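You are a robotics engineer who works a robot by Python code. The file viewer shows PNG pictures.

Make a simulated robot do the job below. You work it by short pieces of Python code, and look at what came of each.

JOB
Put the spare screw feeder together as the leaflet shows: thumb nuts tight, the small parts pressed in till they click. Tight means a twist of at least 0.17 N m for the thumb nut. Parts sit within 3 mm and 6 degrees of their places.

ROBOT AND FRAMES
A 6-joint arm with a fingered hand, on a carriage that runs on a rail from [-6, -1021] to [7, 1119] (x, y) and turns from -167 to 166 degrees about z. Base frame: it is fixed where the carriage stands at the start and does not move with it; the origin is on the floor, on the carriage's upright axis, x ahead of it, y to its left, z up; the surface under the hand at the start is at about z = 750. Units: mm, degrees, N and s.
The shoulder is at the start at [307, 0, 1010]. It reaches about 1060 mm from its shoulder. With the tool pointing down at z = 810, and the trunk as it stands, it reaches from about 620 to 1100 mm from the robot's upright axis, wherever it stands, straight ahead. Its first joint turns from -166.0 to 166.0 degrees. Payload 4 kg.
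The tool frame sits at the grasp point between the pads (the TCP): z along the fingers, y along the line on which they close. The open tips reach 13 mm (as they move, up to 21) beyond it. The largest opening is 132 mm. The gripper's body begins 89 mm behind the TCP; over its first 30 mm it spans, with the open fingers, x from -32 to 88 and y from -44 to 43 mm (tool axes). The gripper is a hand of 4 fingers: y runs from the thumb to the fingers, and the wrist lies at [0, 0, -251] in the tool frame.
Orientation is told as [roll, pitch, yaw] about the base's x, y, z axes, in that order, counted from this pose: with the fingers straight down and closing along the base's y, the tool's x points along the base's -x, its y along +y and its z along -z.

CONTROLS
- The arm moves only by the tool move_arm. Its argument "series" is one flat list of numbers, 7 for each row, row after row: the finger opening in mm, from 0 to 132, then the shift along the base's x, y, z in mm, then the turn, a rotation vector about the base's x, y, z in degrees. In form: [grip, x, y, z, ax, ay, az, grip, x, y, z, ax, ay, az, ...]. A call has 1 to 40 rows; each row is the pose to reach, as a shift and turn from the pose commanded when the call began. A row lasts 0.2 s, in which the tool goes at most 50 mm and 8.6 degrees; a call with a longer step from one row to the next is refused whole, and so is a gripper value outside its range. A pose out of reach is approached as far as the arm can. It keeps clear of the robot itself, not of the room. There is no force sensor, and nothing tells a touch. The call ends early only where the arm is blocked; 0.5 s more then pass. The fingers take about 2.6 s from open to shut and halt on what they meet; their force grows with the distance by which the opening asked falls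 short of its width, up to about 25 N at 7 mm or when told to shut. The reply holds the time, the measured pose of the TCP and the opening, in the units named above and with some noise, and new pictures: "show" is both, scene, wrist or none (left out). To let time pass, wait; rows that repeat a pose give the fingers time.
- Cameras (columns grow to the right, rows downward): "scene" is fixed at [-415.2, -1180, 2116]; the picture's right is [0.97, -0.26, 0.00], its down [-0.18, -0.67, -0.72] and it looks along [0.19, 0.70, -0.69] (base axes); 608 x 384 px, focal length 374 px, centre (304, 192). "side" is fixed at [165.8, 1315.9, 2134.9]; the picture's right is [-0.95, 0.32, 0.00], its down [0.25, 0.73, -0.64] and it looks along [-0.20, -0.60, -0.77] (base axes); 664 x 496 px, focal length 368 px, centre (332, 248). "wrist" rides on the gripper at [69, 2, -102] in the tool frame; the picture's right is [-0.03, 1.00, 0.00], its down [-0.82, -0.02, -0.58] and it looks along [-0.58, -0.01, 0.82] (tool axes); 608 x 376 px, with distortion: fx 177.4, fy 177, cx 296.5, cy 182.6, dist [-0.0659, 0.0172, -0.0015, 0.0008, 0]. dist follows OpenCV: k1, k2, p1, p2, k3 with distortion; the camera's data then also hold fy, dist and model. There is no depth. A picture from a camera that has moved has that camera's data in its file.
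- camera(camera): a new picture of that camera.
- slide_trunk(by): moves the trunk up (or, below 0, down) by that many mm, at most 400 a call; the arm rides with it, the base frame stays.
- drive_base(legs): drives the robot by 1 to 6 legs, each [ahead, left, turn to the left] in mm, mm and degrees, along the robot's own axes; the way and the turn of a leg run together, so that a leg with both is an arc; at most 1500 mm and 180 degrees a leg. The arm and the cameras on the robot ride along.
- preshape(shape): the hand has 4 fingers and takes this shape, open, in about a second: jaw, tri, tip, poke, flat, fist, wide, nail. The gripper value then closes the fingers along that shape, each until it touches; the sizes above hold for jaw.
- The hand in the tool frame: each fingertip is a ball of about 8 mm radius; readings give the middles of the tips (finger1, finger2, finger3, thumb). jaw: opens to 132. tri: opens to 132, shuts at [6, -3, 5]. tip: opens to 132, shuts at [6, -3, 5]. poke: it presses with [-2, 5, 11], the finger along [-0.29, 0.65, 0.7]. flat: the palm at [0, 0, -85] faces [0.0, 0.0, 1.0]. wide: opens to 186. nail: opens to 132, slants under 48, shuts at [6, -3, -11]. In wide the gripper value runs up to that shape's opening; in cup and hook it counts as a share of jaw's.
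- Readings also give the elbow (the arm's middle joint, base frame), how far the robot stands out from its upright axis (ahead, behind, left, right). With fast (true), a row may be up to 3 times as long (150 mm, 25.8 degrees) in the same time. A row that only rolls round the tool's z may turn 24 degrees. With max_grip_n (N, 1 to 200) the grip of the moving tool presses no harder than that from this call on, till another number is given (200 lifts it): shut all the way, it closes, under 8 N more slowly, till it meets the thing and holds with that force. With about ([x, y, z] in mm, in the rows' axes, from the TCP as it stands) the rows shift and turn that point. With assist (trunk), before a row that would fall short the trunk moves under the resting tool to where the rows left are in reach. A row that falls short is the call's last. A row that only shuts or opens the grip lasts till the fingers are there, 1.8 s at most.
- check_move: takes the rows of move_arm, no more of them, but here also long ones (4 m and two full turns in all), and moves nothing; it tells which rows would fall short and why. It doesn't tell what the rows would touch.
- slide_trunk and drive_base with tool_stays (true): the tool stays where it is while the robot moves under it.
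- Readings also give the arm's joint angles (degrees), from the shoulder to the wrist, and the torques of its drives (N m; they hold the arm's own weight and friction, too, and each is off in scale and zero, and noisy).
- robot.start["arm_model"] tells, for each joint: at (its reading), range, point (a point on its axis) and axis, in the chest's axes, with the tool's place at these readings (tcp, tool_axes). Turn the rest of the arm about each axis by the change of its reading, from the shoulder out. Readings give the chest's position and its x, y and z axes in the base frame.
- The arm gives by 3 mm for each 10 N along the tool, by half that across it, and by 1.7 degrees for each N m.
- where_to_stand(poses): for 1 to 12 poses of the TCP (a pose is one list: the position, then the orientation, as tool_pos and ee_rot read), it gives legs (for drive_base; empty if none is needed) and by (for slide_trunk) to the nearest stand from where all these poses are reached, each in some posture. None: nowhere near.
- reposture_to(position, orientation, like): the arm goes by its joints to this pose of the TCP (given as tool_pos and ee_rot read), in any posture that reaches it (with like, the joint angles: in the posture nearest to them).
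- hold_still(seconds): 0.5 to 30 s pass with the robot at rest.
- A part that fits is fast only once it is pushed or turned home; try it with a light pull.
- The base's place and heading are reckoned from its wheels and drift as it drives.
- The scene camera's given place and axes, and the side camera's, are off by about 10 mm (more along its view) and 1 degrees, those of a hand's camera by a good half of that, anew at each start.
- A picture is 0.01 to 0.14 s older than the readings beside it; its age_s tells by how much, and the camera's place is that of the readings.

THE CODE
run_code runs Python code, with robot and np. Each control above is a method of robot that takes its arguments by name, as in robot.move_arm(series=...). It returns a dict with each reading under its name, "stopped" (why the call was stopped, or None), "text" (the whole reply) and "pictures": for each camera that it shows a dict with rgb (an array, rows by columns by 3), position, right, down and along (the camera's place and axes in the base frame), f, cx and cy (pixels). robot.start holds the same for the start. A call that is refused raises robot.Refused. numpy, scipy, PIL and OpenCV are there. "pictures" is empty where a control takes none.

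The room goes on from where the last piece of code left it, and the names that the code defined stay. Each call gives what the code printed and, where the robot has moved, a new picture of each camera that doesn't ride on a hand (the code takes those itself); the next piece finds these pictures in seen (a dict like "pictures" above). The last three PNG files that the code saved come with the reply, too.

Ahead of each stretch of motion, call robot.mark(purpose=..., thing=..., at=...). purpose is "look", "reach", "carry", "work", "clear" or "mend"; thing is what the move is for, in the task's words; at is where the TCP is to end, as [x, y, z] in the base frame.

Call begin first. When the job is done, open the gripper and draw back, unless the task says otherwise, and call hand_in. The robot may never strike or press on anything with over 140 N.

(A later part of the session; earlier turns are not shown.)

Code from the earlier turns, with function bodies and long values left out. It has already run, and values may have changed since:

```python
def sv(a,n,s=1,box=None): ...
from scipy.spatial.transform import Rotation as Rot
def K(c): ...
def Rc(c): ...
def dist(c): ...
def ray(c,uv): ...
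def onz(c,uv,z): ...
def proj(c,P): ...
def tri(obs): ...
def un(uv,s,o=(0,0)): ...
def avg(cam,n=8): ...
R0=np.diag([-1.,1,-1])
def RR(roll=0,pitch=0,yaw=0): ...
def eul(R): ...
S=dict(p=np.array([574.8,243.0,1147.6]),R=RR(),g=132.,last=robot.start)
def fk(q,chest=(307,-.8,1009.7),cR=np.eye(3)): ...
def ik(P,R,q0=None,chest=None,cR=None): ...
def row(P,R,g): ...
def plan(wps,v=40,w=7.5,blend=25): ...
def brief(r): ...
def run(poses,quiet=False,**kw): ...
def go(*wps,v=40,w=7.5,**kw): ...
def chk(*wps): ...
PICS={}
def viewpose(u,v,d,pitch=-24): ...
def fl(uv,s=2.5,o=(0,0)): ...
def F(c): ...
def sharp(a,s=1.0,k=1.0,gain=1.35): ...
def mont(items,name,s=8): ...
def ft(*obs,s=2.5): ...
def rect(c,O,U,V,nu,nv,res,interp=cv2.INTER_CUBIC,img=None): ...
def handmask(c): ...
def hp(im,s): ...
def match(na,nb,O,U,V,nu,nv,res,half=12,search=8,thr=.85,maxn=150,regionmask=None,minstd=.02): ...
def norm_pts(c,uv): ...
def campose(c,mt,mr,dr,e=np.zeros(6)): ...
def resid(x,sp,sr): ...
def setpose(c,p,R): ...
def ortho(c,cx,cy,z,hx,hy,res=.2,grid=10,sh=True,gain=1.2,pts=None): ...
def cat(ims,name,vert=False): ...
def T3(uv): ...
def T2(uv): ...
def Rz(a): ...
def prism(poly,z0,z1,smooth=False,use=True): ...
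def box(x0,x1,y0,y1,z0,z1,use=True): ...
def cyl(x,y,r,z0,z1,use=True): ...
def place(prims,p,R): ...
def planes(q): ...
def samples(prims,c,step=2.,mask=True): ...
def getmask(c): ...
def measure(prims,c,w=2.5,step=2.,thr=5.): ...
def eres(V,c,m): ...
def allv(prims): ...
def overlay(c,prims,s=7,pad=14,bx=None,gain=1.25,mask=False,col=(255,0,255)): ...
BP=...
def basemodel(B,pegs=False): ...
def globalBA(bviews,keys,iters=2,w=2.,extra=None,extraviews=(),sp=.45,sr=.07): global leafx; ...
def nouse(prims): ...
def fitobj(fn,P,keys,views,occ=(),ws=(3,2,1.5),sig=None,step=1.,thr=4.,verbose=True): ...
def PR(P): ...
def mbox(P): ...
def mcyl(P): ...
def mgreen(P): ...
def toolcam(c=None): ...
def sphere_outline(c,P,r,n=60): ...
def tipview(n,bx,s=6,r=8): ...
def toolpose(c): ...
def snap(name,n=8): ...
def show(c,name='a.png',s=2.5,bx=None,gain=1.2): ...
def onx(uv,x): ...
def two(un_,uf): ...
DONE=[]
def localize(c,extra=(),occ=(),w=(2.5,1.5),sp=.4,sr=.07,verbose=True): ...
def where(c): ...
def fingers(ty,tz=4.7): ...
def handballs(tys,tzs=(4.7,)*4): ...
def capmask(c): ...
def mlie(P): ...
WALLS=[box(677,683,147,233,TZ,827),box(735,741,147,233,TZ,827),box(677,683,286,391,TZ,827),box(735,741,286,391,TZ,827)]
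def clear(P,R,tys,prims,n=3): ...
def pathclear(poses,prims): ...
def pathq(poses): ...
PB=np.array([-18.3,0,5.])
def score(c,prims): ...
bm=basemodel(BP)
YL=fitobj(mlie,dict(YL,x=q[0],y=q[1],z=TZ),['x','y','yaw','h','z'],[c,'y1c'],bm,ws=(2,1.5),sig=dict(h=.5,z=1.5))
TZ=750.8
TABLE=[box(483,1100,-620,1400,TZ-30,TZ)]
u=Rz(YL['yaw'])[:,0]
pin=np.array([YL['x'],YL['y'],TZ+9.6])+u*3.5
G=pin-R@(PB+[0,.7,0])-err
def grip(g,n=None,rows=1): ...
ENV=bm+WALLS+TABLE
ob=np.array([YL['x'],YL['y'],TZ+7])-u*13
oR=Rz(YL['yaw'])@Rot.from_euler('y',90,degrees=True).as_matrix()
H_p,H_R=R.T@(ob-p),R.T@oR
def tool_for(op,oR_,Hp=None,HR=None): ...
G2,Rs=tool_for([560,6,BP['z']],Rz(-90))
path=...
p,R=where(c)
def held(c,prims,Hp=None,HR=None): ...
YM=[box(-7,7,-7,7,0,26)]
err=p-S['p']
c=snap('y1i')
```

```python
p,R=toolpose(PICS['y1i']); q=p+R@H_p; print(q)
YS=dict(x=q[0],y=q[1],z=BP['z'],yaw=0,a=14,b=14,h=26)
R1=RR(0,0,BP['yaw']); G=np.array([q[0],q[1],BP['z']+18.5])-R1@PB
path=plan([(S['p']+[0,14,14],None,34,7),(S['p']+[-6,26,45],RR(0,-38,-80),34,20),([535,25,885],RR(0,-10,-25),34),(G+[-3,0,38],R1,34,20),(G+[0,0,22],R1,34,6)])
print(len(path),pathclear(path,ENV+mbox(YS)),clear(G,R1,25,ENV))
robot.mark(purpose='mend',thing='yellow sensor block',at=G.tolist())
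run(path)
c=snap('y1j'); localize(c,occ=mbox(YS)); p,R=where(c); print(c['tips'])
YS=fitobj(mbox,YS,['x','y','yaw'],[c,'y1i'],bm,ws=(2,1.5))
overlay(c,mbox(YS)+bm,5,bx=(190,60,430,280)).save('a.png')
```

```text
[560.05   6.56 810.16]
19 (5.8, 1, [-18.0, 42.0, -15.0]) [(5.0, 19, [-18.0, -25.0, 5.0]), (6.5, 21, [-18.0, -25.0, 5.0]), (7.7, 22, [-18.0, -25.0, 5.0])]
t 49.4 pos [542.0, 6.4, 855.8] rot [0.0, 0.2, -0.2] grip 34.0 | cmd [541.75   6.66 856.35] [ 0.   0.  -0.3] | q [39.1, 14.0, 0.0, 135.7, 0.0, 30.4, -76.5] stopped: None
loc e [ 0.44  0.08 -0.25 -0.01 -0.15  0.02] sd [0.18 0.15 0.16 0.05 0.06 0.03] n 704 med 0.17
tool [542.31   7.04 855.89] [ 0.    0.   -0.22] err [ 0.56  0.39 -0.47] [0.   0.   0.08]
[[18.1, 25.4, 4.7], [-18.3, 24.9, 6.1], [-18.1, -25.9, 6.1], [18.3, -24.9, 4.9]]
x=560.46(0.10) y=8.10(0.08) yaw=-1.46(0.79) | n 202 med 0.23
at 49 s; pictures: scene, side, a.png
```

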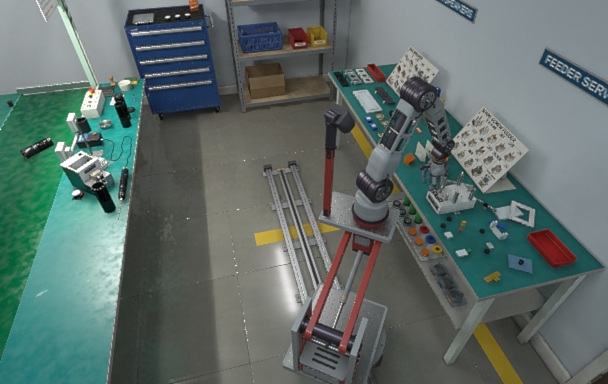

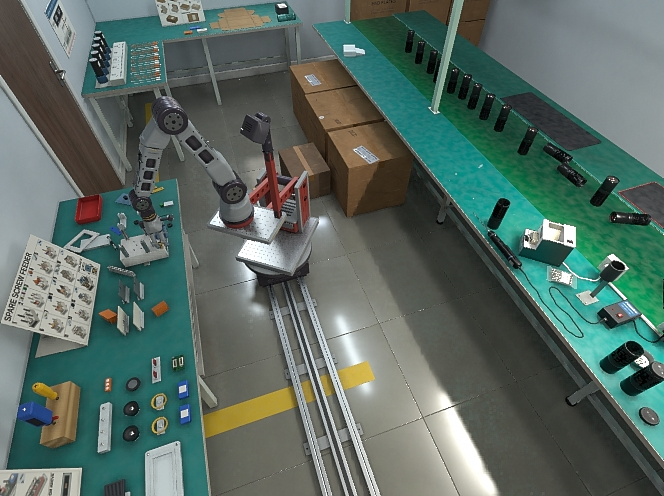

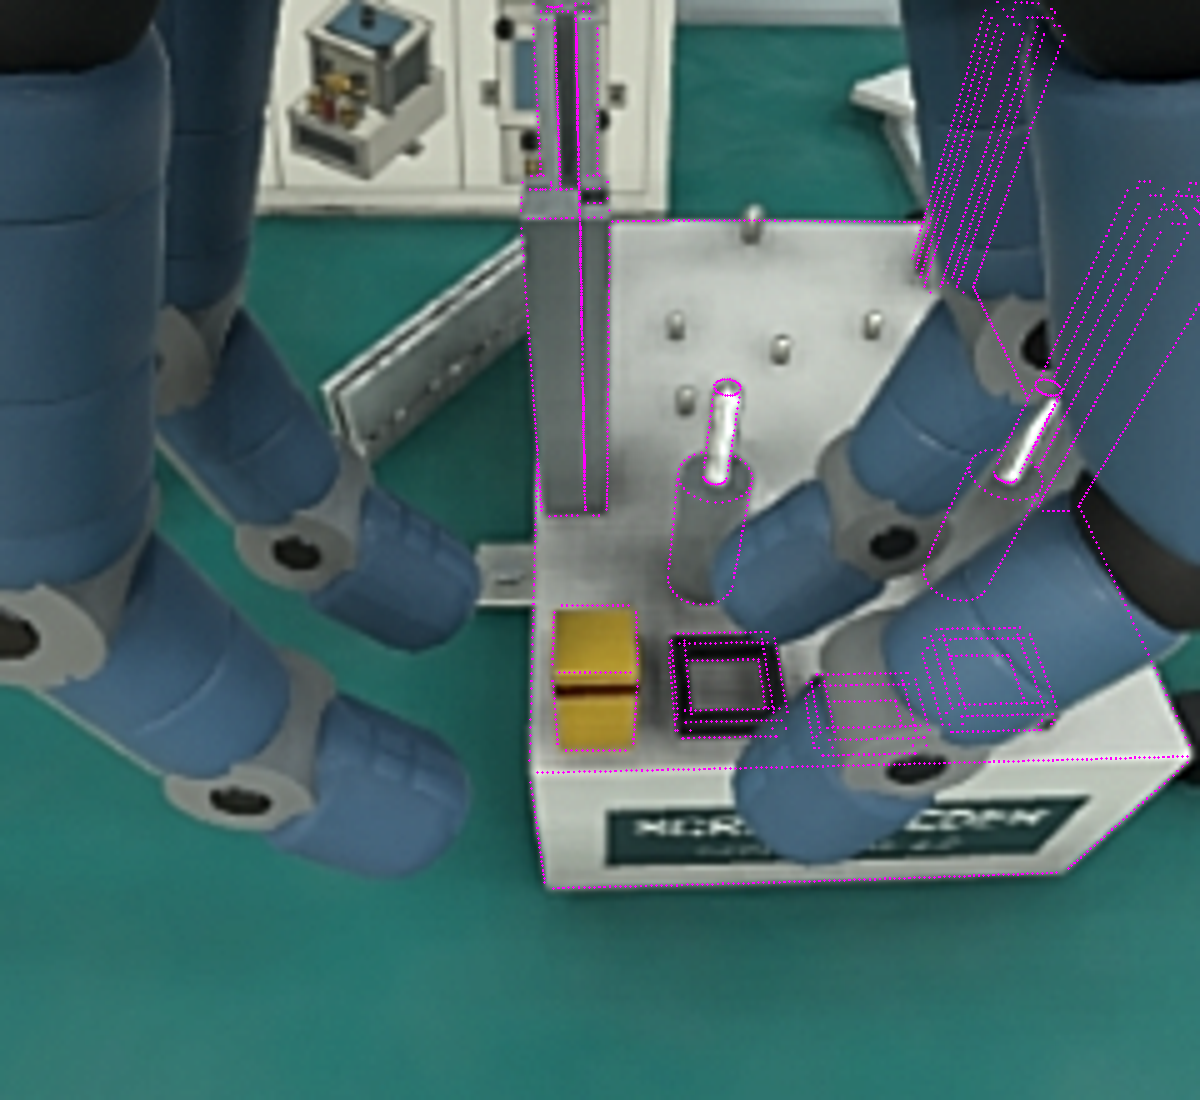

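```python
YS=fitobj(mbox,YS,['x','y','yaw','h'],[c],bm,ws=(2,1.5),sig=dict(h=.5))
def Bw(x,y,z=0): return np.array([BP['x'],BP['y'],BP['z']])+Rz(BP['yaw'])@[x,y,z]
err=p-S['p']; PBc=np.array([-18.1,.6,5.3]); PAc=np.array([18.,1.2,5.3])
G=np.array([YS['x'],YS['y'],BP['z']+18.5])-R@PBc-err
robot.mark(purpose='mend',thing='yellow sensor block',at=G.tolist())
go((G,None,34,4)); grip(0,20)
c=snap('y1k'); localize(c,occ=mbox(YS)); p,R=where(c)
Yk=fitobj(mbox,YS,['x','y','yaw'],[c],bm,ws=(2,1.5))
def sethold(c,P):
    global H_p,H_R
    p,R=toolpose(c); op,oR=PR(P); H_p,H_R=R.T@(op-p),R.T@oR; print('hold',H_p,eul(H_R@np.diag([-1,1,-1])@R0))
sethold(c,Yk)
tgt=Bw(BP['sx'],BP['sy']); Gt,Rt=tool_for(tgt,Rz(BP['yaw'])); err=p-S['p']
robot.mark(purpose='carry',thing='yellow sensor block',at=Gt.tolist())
go((S['p']+[0,0,13],None,0,6),(Gt-err+[0,0,14],Rt,0,8),(Gt-err+[0,0,9],Rt,0,3))
c=snap('y1l'); localize(c,occ=held(c,YM)); p,R=where(c); print(c['tips'],c['tq'])
print('block rel target',p+R@H_p-tgt)
cat([overlay('y1k',mbox(Yk)+bm,8,bx=(260,140,360,240)),overlay(c,held(c,YM)+bm,8,bx=(260,140,360,240))],'a.png')
```

```text
x=560.70(0.13) y=8.15(0.08) yaw=-0.62(0.75) h=24.73(0.22) | n 91 med 0.08
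t 51.0 pos [542.7, 7.2, 835.2] rot [0.0, 0.1, -0.2] grip 34.0 | cmd [542.04   7.23 835.12] [ 0.   0.  -0.3] | q [39.0, 16.9, 0.0, 136.3, 0.0, 26.8, -76.4] stopped: None
t 53.0 pos [542.3, 7.2, 834.7] rot [0.0, 0.2, -0.2] grip 2.5 | cmd [542.04   7.23 835.12] [ 0.   0.  -0.3] | q [39.0, 16.9, 0.0, 136.4, 0.0, 26.7, -76.4] stopped: None
tips [[18.0, 5.7, 4.5], [-18.2, 11.8, 5.6], [-18.1, -12.7, 5.0], [18.0, -3.7, 3.9]]
loc e [ 0.88  0.6   0.16 -0.11 -0.05  0.08] sd [0.17 0.19 0.14 0.07 0.05 0.04] n 488 med 0.15
tool [543.04   7.75 834.64] [-0.1   0.08 -0.18] err [ 1.    0.52 -0.49] [-0.1   0.08  0.12]
x=562.25(0.18) y=8.18(0.22) yaw=0.87(1.88) | n 53 med 0.2
hold [-19.25   0.53  23.76] [-0.1  -0.08 -1.05]
t 54.9 pos [545.2, -15.3, 843.0] rot [-0.5, 0.2, -1.1] grip 2.4 | cmd [545.6  -17.83 844.12] [-0.1   0.08 -1.35] | q [42.5, 15.6, 0.0, 136.3, -0.8, 28.3, -78.4] stopped: None
loc e [ 0.53 -0.39  0.27 -0.1  -0.05 -0.09] sd [0.17 0.25 0.17 0.08 0.05 0.05] n 687 med 0.26
tool [545.56 -15.6  843.39] [-0.55  0.13 -1.14] err [-0.04  2.23 -0.74] [-0.45  0.06  0.21]
[[18.0, 5.7, 4.5], [-18.2, 11.8, 5.6], [-18.1, -12.7, 5.0], [18.0, -3.7, 3.9]] [0.58, -13.07, 0.26, -4.61, -0.12, 0.04, -0.07]
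block rel target [-1.06  1.6   8.73]
at 55 s; pictures: scene, side, a.png
```

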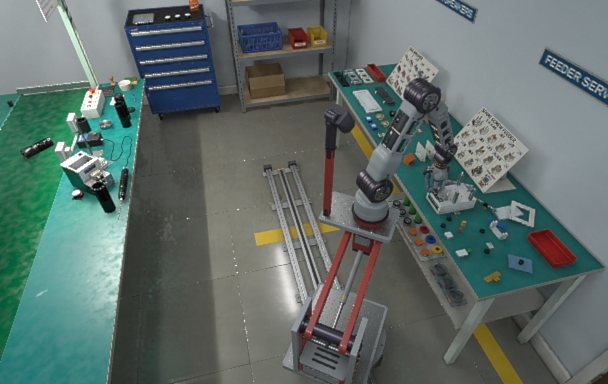

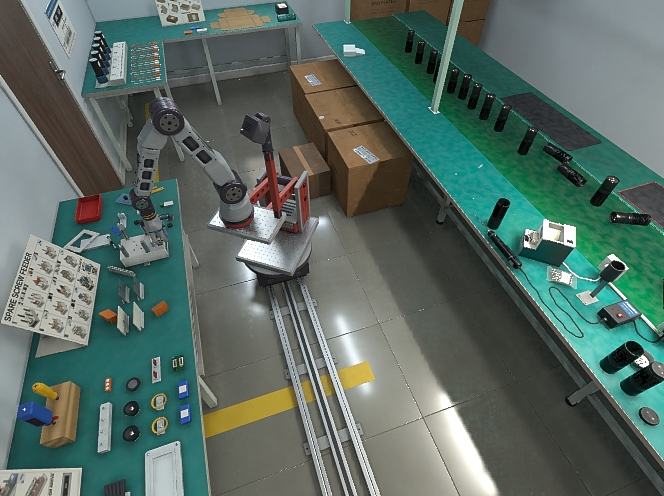

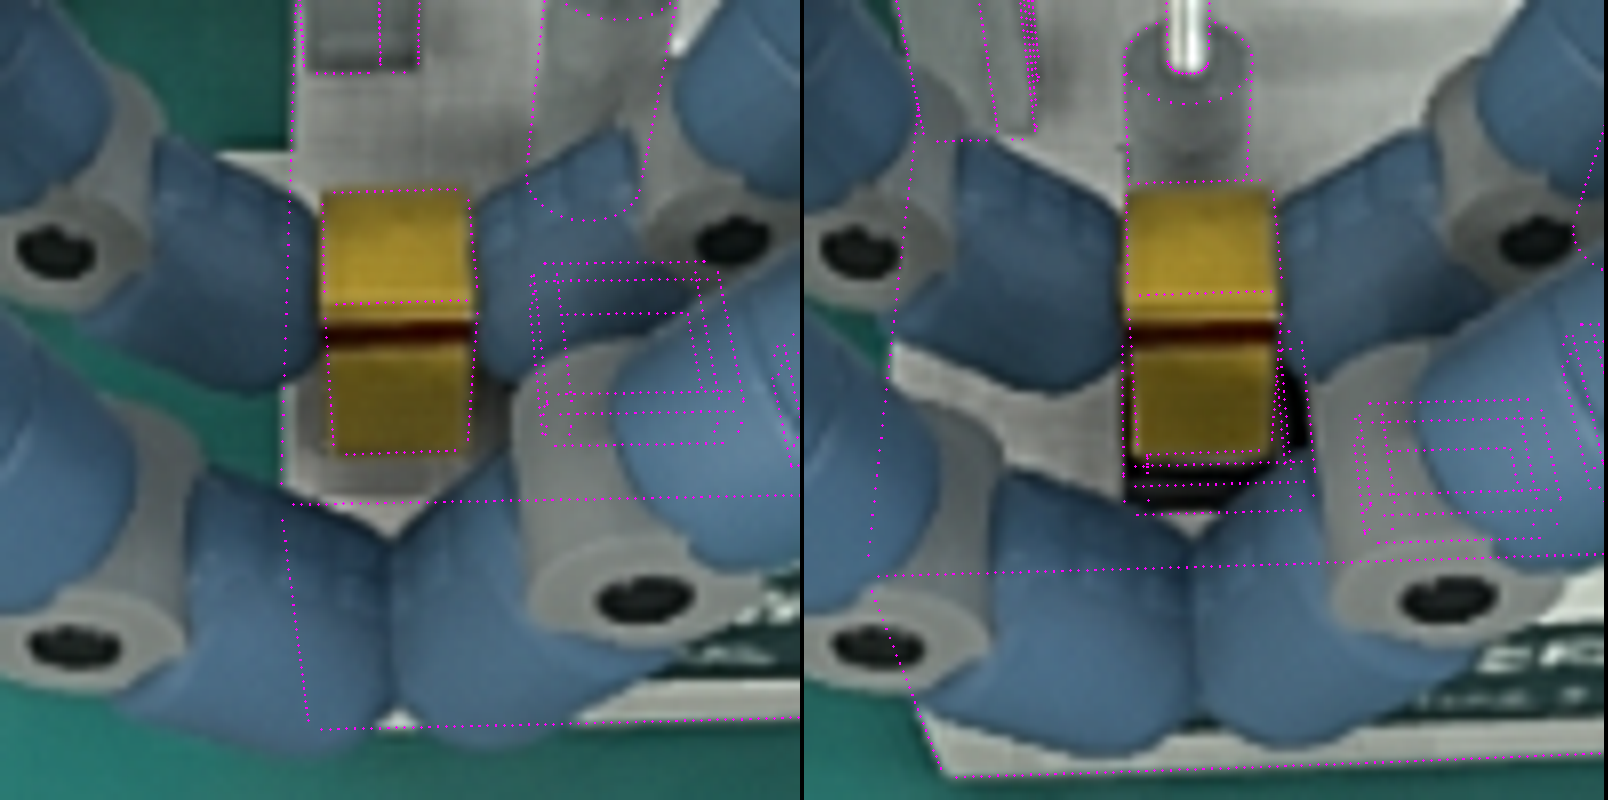

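```python
prev=None
for n,c_ in PICS.items():
    if c_['grp']==1 and 'q' in c_:
        qc,e=ik(*c_['cmd'],c_['q']); qm=np.array(c_['q']); qv,_=ik(*toolpose(c_),c_['q']); i=[0,1,3,4,5,6]
        print('%4s'%n,'move',(qc-prev)[i].round(1) if prev is not None else '', 'read-cmd',(qm-qc)[i].round(2),'vis-read',(qv-qm)[i].round(2)); prev=qc
```

```text
y1a move  read-cmd [-0.01 -0.   -0.11  0.    0.31  0.05] vis-read [-0.12  0.04  0.04 -0.09 -0.13  0.12]
 y1b move [ -2.9  11.4   3.2  -0.  -14.5   2.8] read-cmd [-0.33 -1.27  0.12 -1.09 -0.14  1.05] vis-read [ 0.07 -0.17  0.31  0.04 -0.19 -0.09]
 y1c move [-1.1 -2.  -3.   0.   5.  -0.1] read-cmd [-0.1   0.06 -0.17  0.1   0.22  0.24] vis-read [-0.06  0.09  0.08 -0.17 -0.27  0.02]
 y1d move [ -2.6  23.5 -34.4  -7.7  55.5 -81.5] read-cmd [-0.2   0.31 -0.49 -0.2   0.47  0.23] vis-read [-0.04  0.05 -0.04 -0.09  0.11  0.23]
 y1e move [ 0.1  2.  -0.1 -0.1 -1.9  0.2] read-cmd [-0.28  0.16 -0.2  -0.18  0.32  0.3 ] vis-read [ 0.15 -0.17  0.13  0.09 -0.15 -0.21]
 y1f move [0. 0. 0. 0. 0. 0.] read-cmd [-0.28  0.16 -0.2  -0.18  0.32  0.3 ] vis-read [ 0.17 -0.22  0.16  0.13 -0.18 -0.26]
 y1g move [-11.  -14.1  20.4 -31.  -13.1 162.7] read-cmd [-0.04 -0.06 -0.06  0.1  -0.02 -0.06] vis-read [ 0.   -0.03  0.07  0.08 -0.13 -0.01]
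 y1h move [ 0.5  1.6  0.4 -1.1 -1.7  1.3] read-cmd [-0.04 -0.02 -0.11  0.07 -0.04 -0.12] vis-read [-0.12  0.01  0.16 -0.08 -0.17  0.23]
 y1i move [0. 0. 0. 0. 0. 0.] read-cmd [-0.04 -0.02 -0.11  0.07 -0.04 -0.12] vis-read [-0.12  0.    0.12 -0.01 -0.12  0.16]
 y1j move [  23.4  -22.9   15.4   39.9  -30.7 -144.7] read-cmd [-0.03  0.12 -0.13  0.    0.12 -0.03] vis-read [-0.01  0.01  0.05  0.01 -0.16 -0.02]
 y1k move [-0.1  2.9  0.7 -0.  -3.6  0.1] read-cmd [-0.05  0.11 -0.16  0.    0.05 -0.01] vis-read [-0.05  0.09 -0.06 -0.18  0.07  0.15]
 y1l move [ 3.9 -1.3 -0.2 -0.2  1.6 -2.7] read-cmd [-0.47  0.14 -0.11 -0.61  0.07  0.7 ] vis-read [-0.18  0.05 -0.01 -0.3  -0.    0.54]
at 55 s; pictures: none, as the robot has not moved
```

```python
def mlie2(P): return place([box(-P['h']/2,P['h']/2,-P['b']/2,P['b']/2,0,14)],*PR(P))
for GAM in(1.0,1.6,2.2):
    print('GAM',GAM)
    fitobj(mlie2,dict(YL,b=14,z=TZ),['x','y','h','b'],['y1d'],bm,ws=(2,1.5))
    fitobj(mlie2,dict(YL,b=14,z=TZ),['x','y','h','b'],['y1e'],bm,ws=(2,1.5))
    fitobj(mbox,dict(YS,y=8.15,h=25.5),['x','z','h','a'],['y1i'],bm,ws=(2,1.5))
    fitobj(mbox,dict(YS,h=25.5),['x','y','h','b'],['y1j'],bm,ws=(2,1.5))
    fitobj(mbox,dict(YS,h=25.5),['x','y','h','b'],['y1k'],bm,ws=(2,1.5))
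    B_=fitobj(basemodel,BP,['so','si','W','L','orad'],['b3','y1j'],ws=(1.5,),step=2)
GAM=1.0
```

```text
GAM 1.0
x=567.22(0.06) y=74.93(0.05) h=25.95(0.13) b=13.89(0.09) | n 97 med 0.04
x=566.89(0.04) y=75.10(0.04) h=26.01(0.09) b=13.80(0.07) | n 113 med 0.04
x=560.60(0.05) z=810.97(2.13) h=25.62(2.13) a=13.78(0.10) | n 98 med 0.09
x=560.71(0.13) y=8.15(0.07) h=24.70(0.22) b=13.97(0.13) | n 90 med 0.07
x=561.82(0.16) y=8.00(0.17) h=25.55(0.23) b=13.72(0.35) | n 56 med 0.07
so=10.18(0.03) si=7.48(0.05) W=63.70(0.04) L=97.63(0.03) orad=6.94(0.05) | n 1843 med 0.15
GAM 1.6
x=567.11(0.06) y=74.92(0.05) h=25.71(0.13) b=13.65(0.09) | n 96 med 0.06
x=566.85(0.04) y=75.08(0.04) h=25.86(0.09) b=13.59(0.07) | n 110 med 0.04
x=560.51(0.05) z=811.03(2.13) h=25.68(2.13) a=13.88(0.10) | n 95 med 0.07
x=560.61(0.13) y=8.25(0.07) h=24.89(0.21) b=13.99(0.13) | n 91 med 0.09
x=561.74(0.20) y=8.22(0.22) h=25.79(0.28) b=14.01(0.44) | n 56 med 0.07
so=10.28(0.03) si=7.45(0.05) W=63.58(0.04) L=97.54(0.03) orad=6.97(0.05) | n 1842 med 0.16
GAM 2.2
x=566.98(0.06) y=74.94(0.05) h=25.48(0.13) b=13.39(0.09) | n 93 med 0.05
x=566.79(0.04) y=75.10(0.04) h=25.77(0.09) b=13.37(0.08) | n 105 med 0.05
x=560.49(0.05) z=811.06(2.14) h=25.71(2.14) a=13.97(0.10) | n 86 med 0.06
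x=560.51(0.14) y=8.33(0.07) h=25.03(0.23) b=14.01(0.13) | n 93 med 0.1
x=561.67(0.28) y=8.35(0.26) h=25.97(0.36) b=14.06(0.51) | n 55 med 0.06
so=10.37(0.04) si=7.42(0.06) W=63.49(0.04) L=97.45(0.04) orad=7.01(0.05) | n 1805 med 0.17
at 55 s; pictures: none, as the robot has not moved
```

```python
def mband(P): return place([box(-7,7,-7,7,0,19.3),box(-7,7,-7,7,19.3,22.6),box(-7,7,-7,7,22.6,26)],*PR(P))
def mlieb(P): return place([box(-13,-13+P['b0'],-7,7,0,14),box(-13+P['b0'],-13+P['b1'],-7,7,0,14),box(-13+P['b1'],13,-7,7,0,14)],*PR(P))
Lb=fitobj(mlieb,dict(YL,z=TZ,b0=19.3,b1=22.6),['x','y','b0','b1'],['y1e'],bm,ws=(2,1.5))
def mband(P): return place([box(-7,7,-7,7,0,Lb['b0']),box(-7,7,-7,7,Lb['b0'],Lb['b1']),box(-7,7,-7,7,Lb['b1'],26)],*PR(P))
YM=mband(dict(x=0,y=0,z=0))
for n in('y1j','y1k'):
    Yk=fitobj(mband,dict(YS,x=561.3,ry=0),['x','y','yaw','ry'],[n],bm,ws=(2,1.5),sig=dict(ry=2))
Yk=fitobj(mband,dict(YS,x=561.3),['x','y','yaw'],['y1k'],bm,ws=(2,1.5)); sethold(PICS['y1k'],Yk)
def refit_hold(c,prims,keys=('x','y','yaw'),sig=None,ws=(2,1.5),update=True,occ=None):
    """small shifts of the held part, in its own axes"""
    global H_p,H_R
    p,R=toolpose(c); op,oR=p+R@H_p,R@H_R
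    def fn(P): 
        dp,dR=PR(P); return place(prims,op+oR@dp,oR@dR)
    P=fitobj(fn,dict(x=0,y=0,z=0,rx=0,ry=0,yaw=0),list(keys),[c],bm+DONE if occ is None else occ,ws=ws,sig=sig)
    if update: dp,dR=PR(P); H_p=H_p+H_R@dp; H_R=H_R@dR
    return P
c=PICS['y1l']; refit_hold(c,YM)
def rel(c,tgt,tR):
    p,R=toolpose(c); d=p+R@H_p-tgt; a=np.degrees(Rot.from_matrix(R@H_R@tR.T).as_rotvec()); print('part rel target',d,'rot',a); return d,a
tR=Rz(BP['yaw']); d,a=rel(c,tgt,tR)
go((S['p']-[d[0],d[1],1.0],None,0,1))
c=snap('y1m'); localize(c,occ=held(c,YM)); where(c); refit_hold(c,YM,update=False); d,a=rel(c,tgt,tR)
cat([overlay('y1l',held(PICS['y1l'],YM)+bm,12,bx=(280,155,340,220)),overlay(c,held(c,YM)+bm,12,bx=(280,155,340,220))],'a.png')
```

```text
x=566.89(0.04) y=75.11(0.05) b0=19.38(0.07) b1=22.92(0.06) | n 169 med 0.06
x=560.15(0.46) y=8.18(0.09) yaw=-0.12(0.66) ry=-0.10(0.99) | n 126 med 0.09
x=561.56(0.43) y=8.26(0.20) yaw=0.95(1.34) ry=-0.32(0.95) | n 68 med 0.07
x=561.46(0.06) y=8.24(0.20) yaw=0.52(1.28) | n 82 med 0.08
hold [-18.45   0.58  23.76] [-0.1  -0.08 -0.7 ]
x=-0.08(0.06) y=0.27(0.16) yaw=0.19(1.17) | n 83 med 0.12
part rel target [-1.93  1.93  8.73] rot [-0.45  0.06  0.05]
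t 55.7 pos [547.9, -17.1, 842.0] rot [-0.5, 0.2, -1.1] grip 2.4 | cmd [547.53 -19.77 843.12] [-0.1   0.08 -1.35] | q [42.9, 16.0, 0.0, 136.0, -0.8, 28.3, -78.7] stopped: None
loc e [ 0.36 -0.09 -0.15 -0.06 -0.07 -0.03] sd [0.16 0.18 0.15 0.06 0.05 0.04] n 700 med 0.24
tool [548.2  -17.94 842.14] [-0.51  0.18 -1.13] err [ 0.67  1.83 -0.98] [-0.41  0.11  0.22]
x=0.09(0.07) y=0.04(0.17) yaw=0.07(1.22) | n 80 med 0.09
part rel target [ 0.69 -0.38  7.46] rot [-0.41  0.11  0.06]
at 56 s; pictures: scene, side, a.png
```

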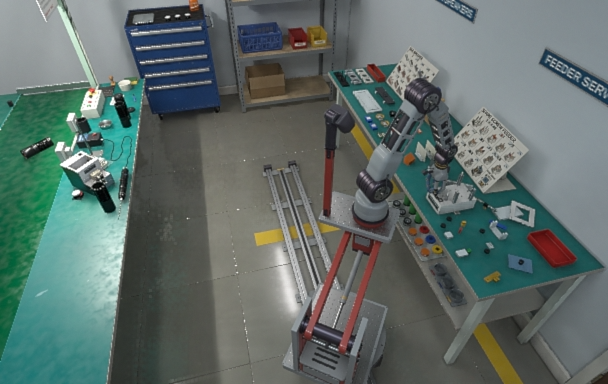

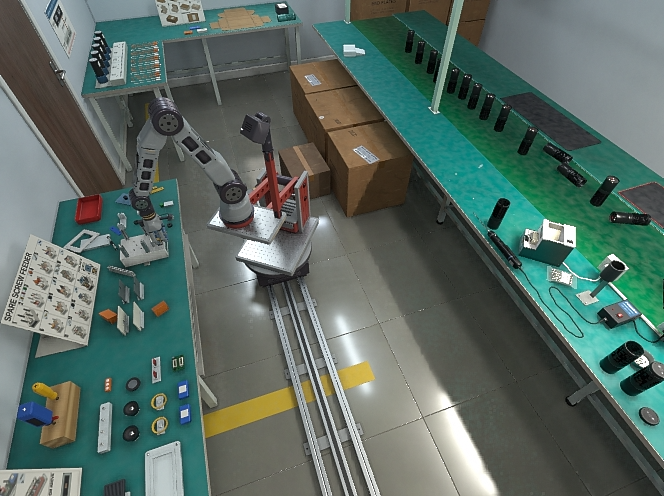

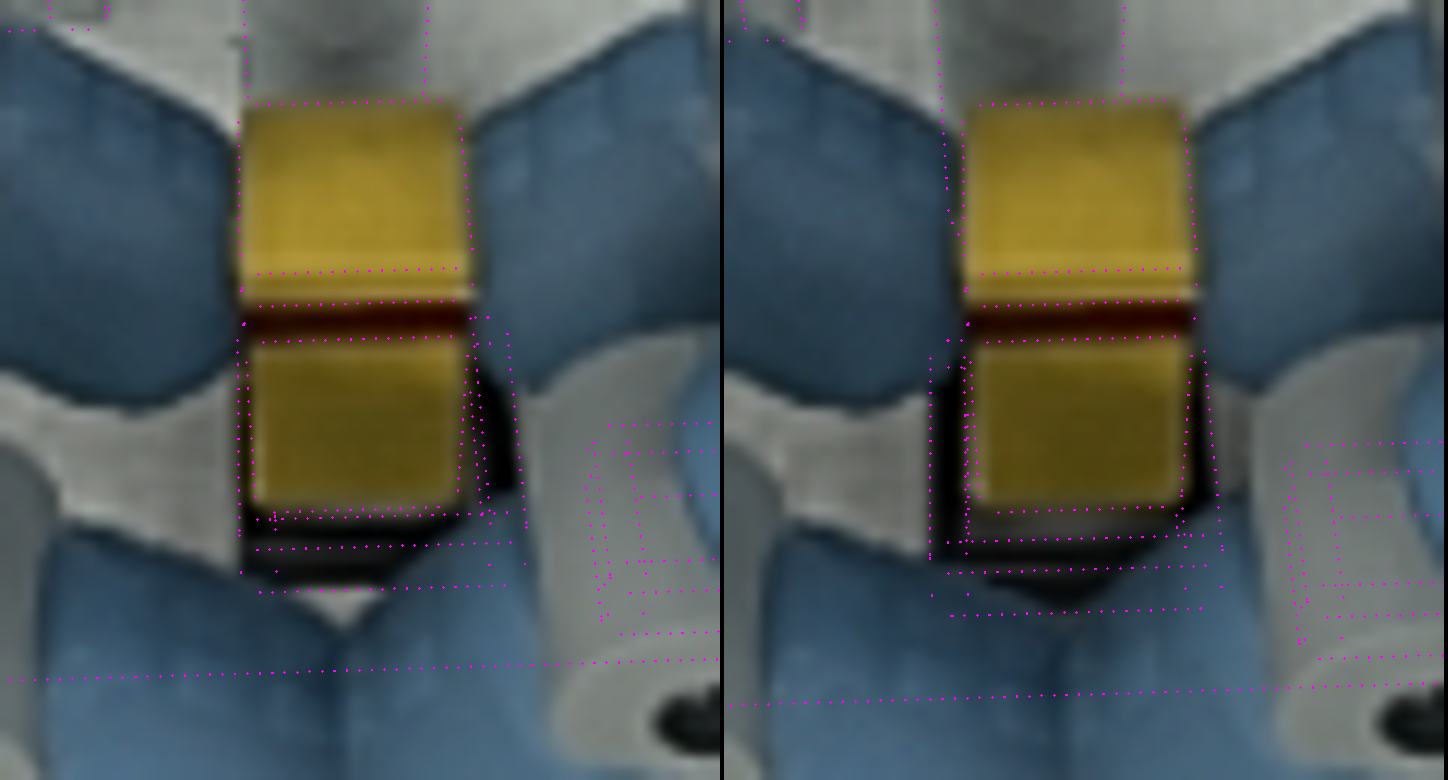

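```python
robot.mark(purpose='carry',thing='yellow sensor block',at=(S['p']+[-.5,.3,-7.5]).tolist())
go((S['p']+[-.5,.3,-.8],None,0,1),(S['p']+[-.5,.3,-5],None,0,1))
c=snap('y1n'); localize(c,occ=held(c,YM)); where(c); refit_hold(c,YM,update=False); d,a=rel(c,tgt,tR); print(c['tq'],PICS['y1m']['tq'],c['tips'])
overlay(c,held(c,YM)+bm,12,bx=(280,155,340,220)).save('a.png')
```

```text
t 57.3 pos [547.6, -18.3, 838.0] rot [-0.5, 0.2, -1.1] grip 2.4 | cmd [547.03 -19.47 838.12] [-0.1   0.08 -1.35] | q [42.9, 16.6, 0.0, 136.2, -0.9, 27.5, -78.7] stopped: None
loc e [ 0.59  0.32  0.04 -0.    0.02  0.03] sd [0.13 0.16 0.13 0.05 0.04 0.03] n 690 med 0.22
tool [547.7  -18.02 837.8 ] [-0.43  0.22 -1.05] err [ 0.67  1.45 -0.32] [-0.32  0.15  0.3 ]
x=0.04(0.07) y=-0.06(0.18) yaw=0.37(1.36) | n 66 med 0.1
part rel target [ 0.17 -0.4   3.11] rot [-0.32  0.14  0.14]
[0.49, -13.01, 0.36, -4.56, -0.02, 0.08, -0.07] [0.84, -13.08, 0.28, -5.1, 0.0, 0.11, -0.15] [[18.0, 5.7, 4.5], [-18.2, 11.8, 5.6], [-18.1, -12.7, 5.0], [18.0, -3.7, 3.9]]
at 57 s; pictures: scene, side, a.png
```

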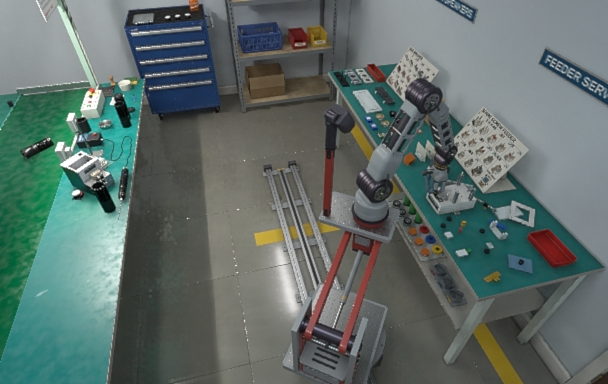

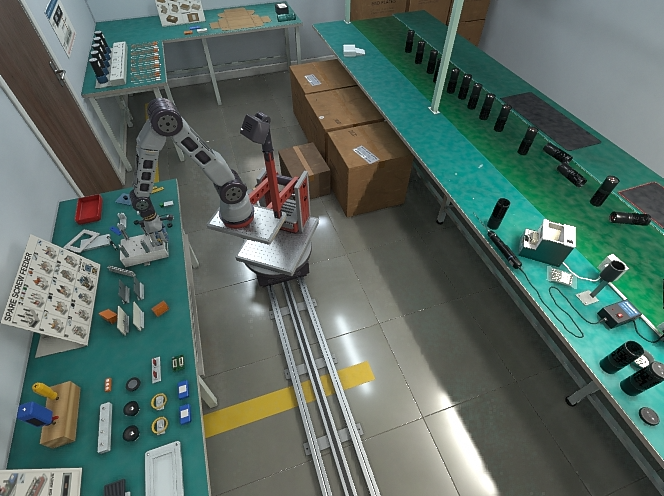

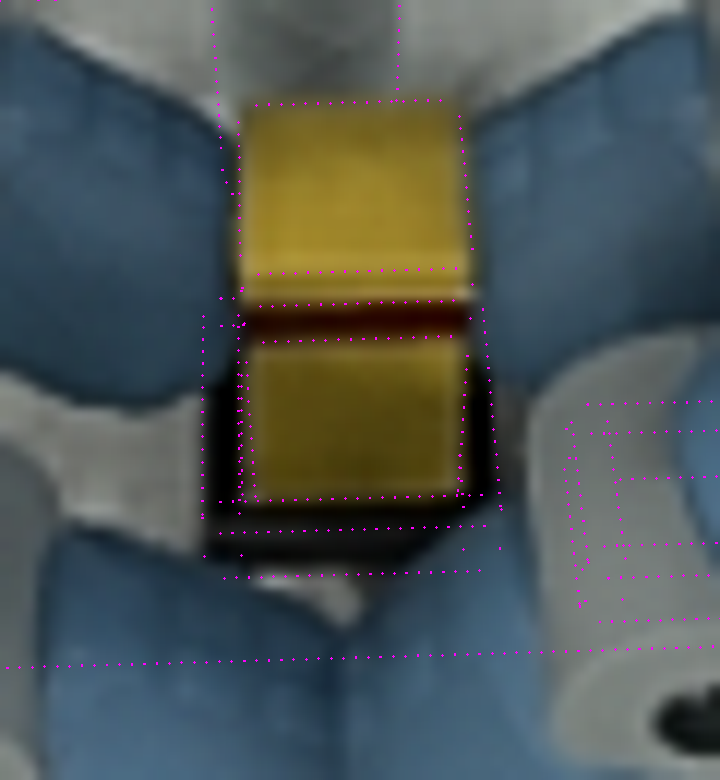

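```python
def jac_force(c,c0):
    """rough tool force from the change of the joint torques"""
    q=np.array(c['q']); L=S['last']; ch,cR=L['chest position'],np.array(L['chest axes']).T; J=[]
    for i in(0,1,3,4,5):
        dq=np.zeros(7);dq[i]=.01; J.append((fk(q+dq,ch,cR)[0]-fk(q,ch,cR)[0])/np.radians(.01)/1000)
    dt=(np.array(c['tq'])-np.array(c0['tq']))[[0,1,3,4,5]]; w=np.array([1,1,1,3,3.])
    return -np.linalg.lstsq(np.array(J)*w[:,None],dt*w,rcond=None)[0]
def look(name,prims,ref=None,keys=('x','y','z','yaw'),upd=False,extra=()):
    c=snap(name); localize(c,extra=extra,occ=held(c,prims)); where(c); P=refit_hold(c,prims,keys=keys,update=upd,sig=dict(z=1.5)); d,a=rel(c,tgt,tR)
    if ref: print('force on tool',jac_force(c,PICS[ref]),c['tq'])
    print('tips',c['tips']); return c,d,a
robot.mark(purpose='work',thing='yellow sensor block',at=(S['p']+[0,0,-3]).tolist())
go((S['p']+[0,0,-8],None,0,1.3))
c,d,a=look('y1o',YM,'y1m')
overlay(c,held(c,YM)+bm,12,bx=(280,155,340,220)).save('a.png')
```

```text
t 59.0 pos [546.9, -16.8, 832.7] rot [-0.4, -0.1, -1.1] grip 2.5 | cmd [547.03 -19.47 830.12] [-0.1   0.08 -1.35] | q [42.8, 17.2, 0.0, 136.5, -1.0, 26.2, -78.4] stopped: None
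loc e [ 0.78  0.26 -0.14 -0.01 -0.24 -0.  ] sd [0.14 0.16 0.15 0.05 0.05 0.04] n 698 med 0.25
tool [548.1  -17.42 832.33] [-0.39 -0.35 -1.1 ] err [1.07 2.05 2.2 ] [-0.3  -0.43  0.24]
x=-0.04(0.69) y=-0.13(0.16) z=1.17(0.83) yaw=-0.46(1.22) | n 61 med 0.1
part rel target [ 0.81  0.19 -2.18] rot [-0.3  -0.43  0.09]
force on tool [ 2.36 -0.84  6.7 ] [0.04, -10.6, 0.41, -1.82, 0.01, 0.52, -0.05]
tips [[18.0, 5.7, 4.5], [-17.8, 11.2, 4.1], [-18.1, -12.7, 5.0], [18.0, -3.7, 3.9]]
at 59 s; pictures: scene, side, a.png
```

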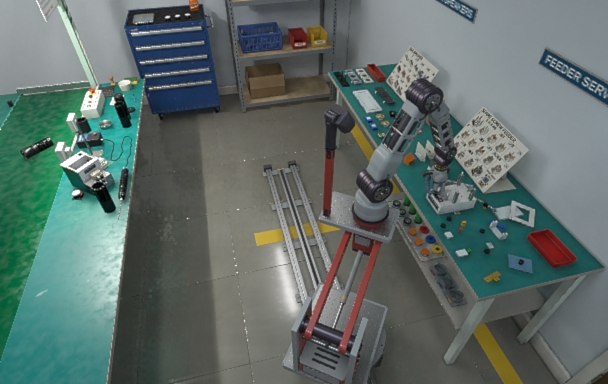

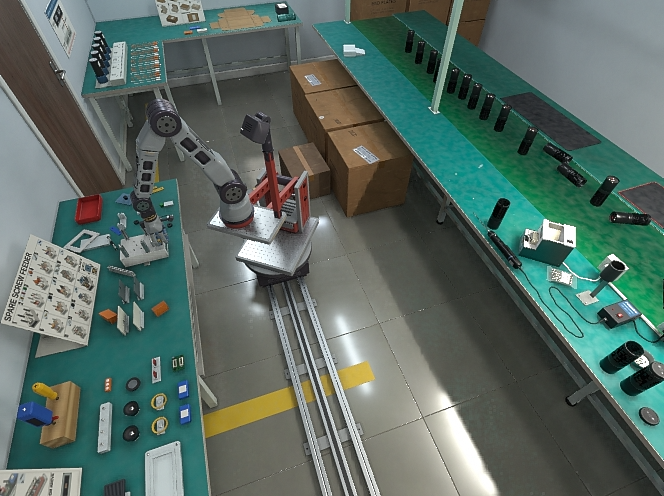

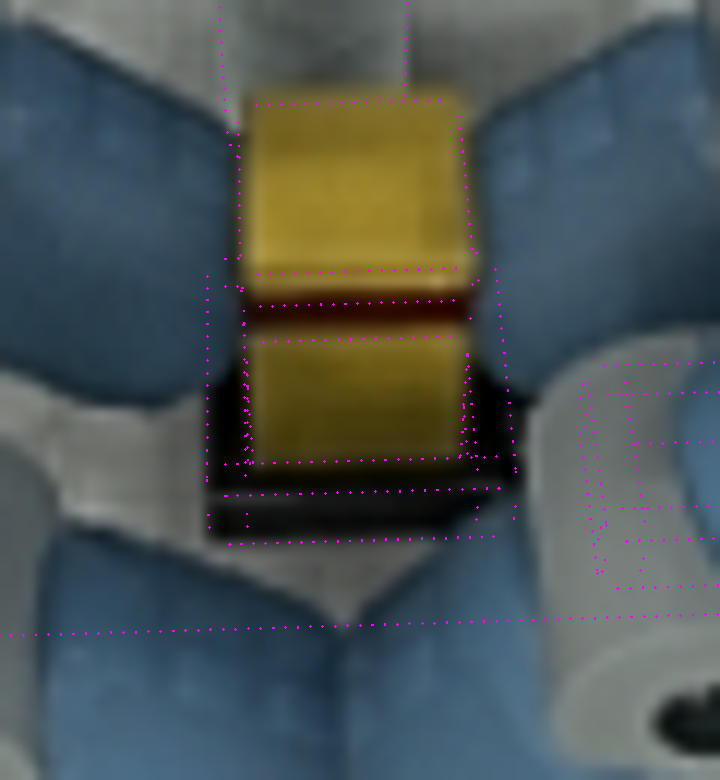

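```python
go((S['p']+[0,0,-4],None,0,1.5))
c,d,a=look('y1p',YM,'y1m')
go(([S['p'][0],S['p'][1],838.0],None,0,3))
c,d,a=look('y1q',YM,'y1m')
fin=mband(dict(x=tgt[0],y=tgt[1],z=tgt[2],yaw=BP['yaw']))
cat([overlay(n,fin+bm,12,bx=(280,155,340,220)) for n in('y1p','y1q')],'a.png')
```

```text
t 59.8 pos [548.4, -17.7, 831.4] rot [-0.5, -0.4, -0.9] grip 2.4 | cmd [547.03 -19.47 826.12] [-0.1   0.08 -1.35] | q [42.9, 17.3, 0.0, 136.7, -1.1, 25.7, -78.5] stopped: None
loc e [-0.13  0.18  0.22 -0.01 -0.11 -0.05] sd [0.14 0.17 0.15 0.05 0.05 0.04] n 683 med 0.24
tool [548.26 -17.83 831.6 ] [-0.46 -0.5  -1.01] err [1.23 1.64 5.47] [-0.36 -0.58  0.34]
x=-0.30(0.83) y=0.14(0.19) z=2.26(0.97) yaw=-0.08(1.22) | n 56 med 0.09
part rel target [ 1.03 -0.22 -2.86] rot [-0.36 -0.58  0.18]
force on tool [ 1.67  0.83 14.24] [1.04, -7.88, 0.3, -0.58, -0.05, 0.45, -0.11]
tips [[18.0, 5.7, 4.5], [-17.8, 11.2, 4.1], [-17.9, -11.9, 4.3], [18.0, -3.7, 3.9]]
t 61.0 pos [548.6, -19.0, 838.1] rot [-0.3, 0.2, -1.6] grip 1.9 | cmd [547.03 -19.47 838.  ] [-0.1   0.08 -1.35] | q [43.1, 16.5, 0.0, 136.3, -0.5, 27.5, -78.7] stopped: None
loc e [-0.12  0.27 -0.05  0.04 -0.    0.1 ] sd [0.13 0.19 0.14 0.06 0.04 0.04] n 701 med 0.22
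tool [547.51 -18.62 837.78] [-0.21  0.2  -1.42] err [ 0.48  0.85 -0.22] [-0.11  0.12 -0.07]
x=-0.92(0.66) y=0.13(0.21) z=1.19(0.81) yaw=0.34(1.71) | n 59 med 0.05
part rel target [-0.01 -1.03  3.1 ] rot [-0.11  0.12 -0.22]
force on tool [ 0.52  0.6  -0.87] [0.91, -13.39, 0.3, -4.76, -0.1, 0.23, -0.06]
tips [[18.0, 5.7, 4.5], [-18.0, 11.4, 5.4], [-19.1, -11.7, 5.3], [18.0, -3.7, 3.9]]
at 61 s; pictures: scene, side, a.png
```

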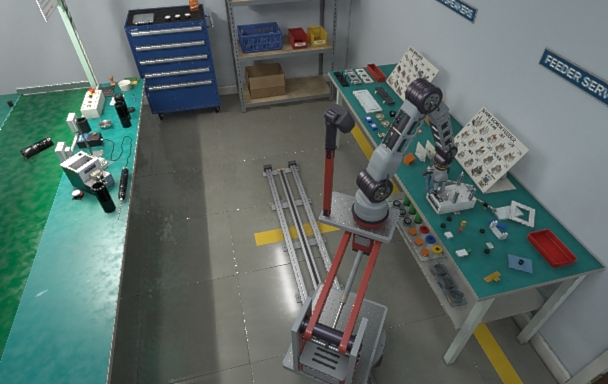

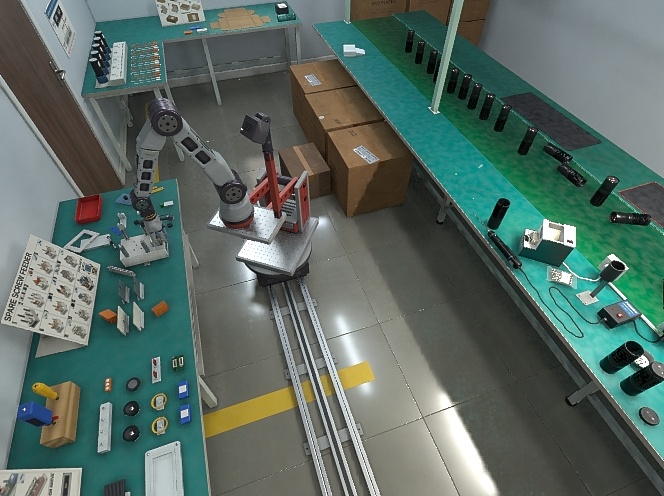

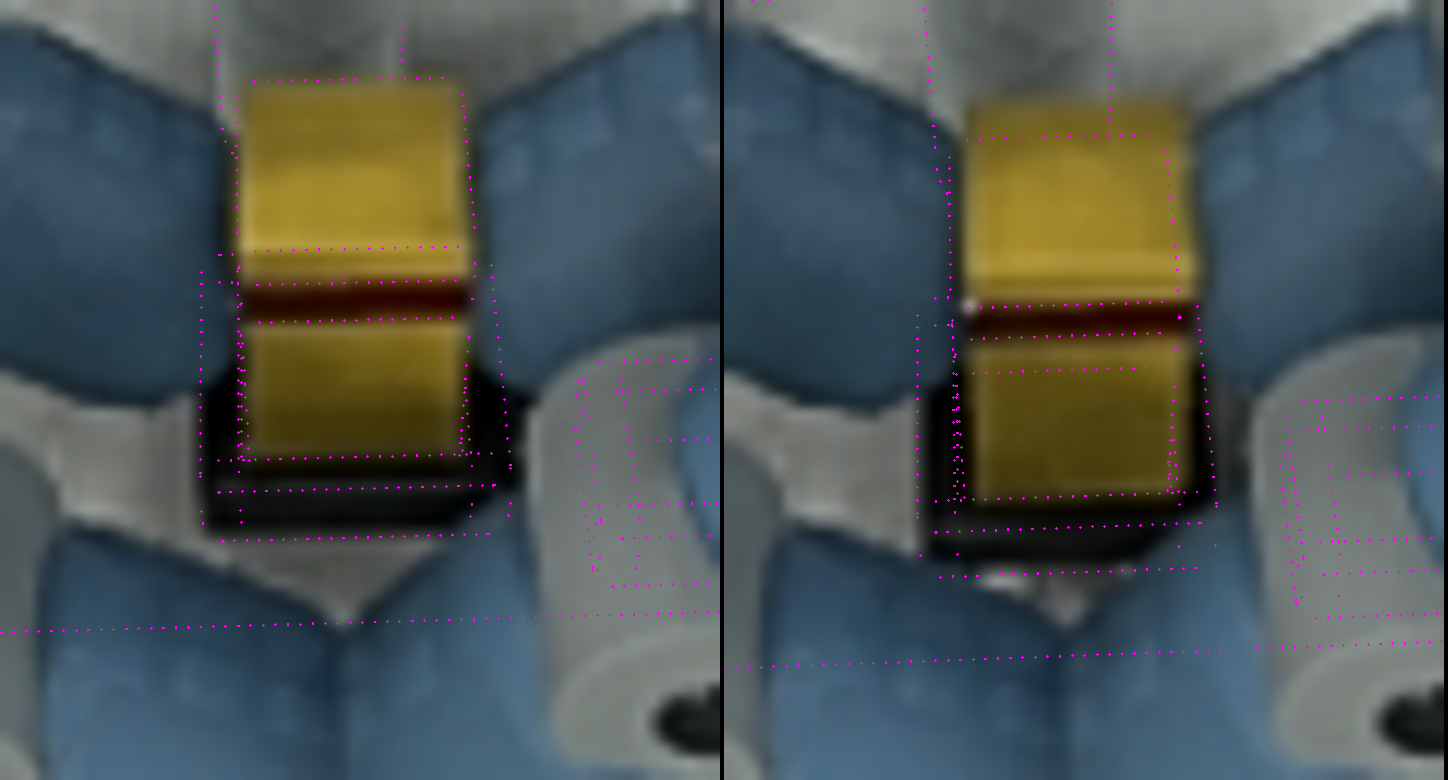

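```python
robot.mark(purpose='work',thing='yellow sensor block',at=[547,-19,832])
go((S['p']+[0,.6,6],None,0,3),max_grip_n=200)
c,d,a=look('y1r',YM,'y1m',keys=('x','y','yaw'),upd=True)
P0=S['p']-[d[0],d[1],0]; zh=S['p'][2]-d[2]; print('home z',zh)
go((P0+[0,0,-1.5],None,0,1),([P0[0],P0[1],zh+3],None,0,1.2),([P0[0],P0[1],zh-14],None,0,2))
c,d,a=look('y1s',YM,'y1m')
cat([overlay(n,fin+bm,12,bx=(280,155,340,220)) for n in('y1r','y1s')],'a.png')
```

```text
t 62.1 pos [546.9, -17.8, 843.5] rot [-0.3, 0.1, -1.6] grip 2.1 | cmd [547.03 -18.87 844.  ] [-0.1   0.08 -1.35] | q [42.9, 15.8, 0.0, 136.0, -0.5, 28.4, -78.6] stopped: None
loc e [ 0.51 -0.04 -0.14  0.11 -0.06  0.06] sd [0.14 0.19 0.15 0.07 0.05 0.04] n 704 med 0.22
tool [547.51 -17.51 843.65] [-0.16  0.06 -1.5 ] err [ 0.48  1.36 -0.35] [-0.06 -0.02 -0.15]
x=0.27(0.06) y=0.01(0.19) yaw=-0.69(1.31) | n 75 med 0.11
part rel target [0.33 0.08 9.02] rot [-0.06 -0.02 -1.  ]
force on tool [ 0.06 -0.05  0.8 ] [0.91, -12.67, 0.49, -5.09, 0.04, 0.16, -0.12]
tips [[18.0, 5.7, 4.5], [-18.3, 11.5, 3.8], [-19.1, -11.7, 5.3], [18.0, -3.7, 3.9]]
home z 834.9795231621499
t 65.1 pos [548.6, -17.5, 829.7] rot [-0.2, -0.9, -1.5] grip 3.4 | cmd [546.7  -18.95 820.98] [-0.1   0.08 -1.35] | q [42.8, 17.4, 0.0, 137.0, -1.0, 24.8, -78.1] stopped: None
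loc e [ 0.25  0.58  0.24 -0.27 -0.   -0.07] sd [0.13 0.19 0.14 0.07 0.04 0.04] n 705 med 0.26
tool [548.55 -17.43 829.79] [-0.49 -0.87 -1.54] err [1.85 1.52 8.81] [-0.41 -0.95 -0.19]
x=-3.13(1.27) y=0.20(0.35) z=3.98(1.55) yaw=-0.51(2.95) | n 35 med 0.09
part rel target [ 1.75  0.   -4.54] rot [-0.41 -0.95 -1.04]
force on tool [-0.18  0.26 24.06] [1.09, -4.61, 0.37, 0.33, 0.04, 0.03, -0.12]
tips [[18.0, 5.7, 4.5], [-18.1, 11.0, 2.7], [-18.4, -11.2, 2.8], [18.0, -3.7, 3.9]]
at 65 s; pictures: scene, side, a.png
```

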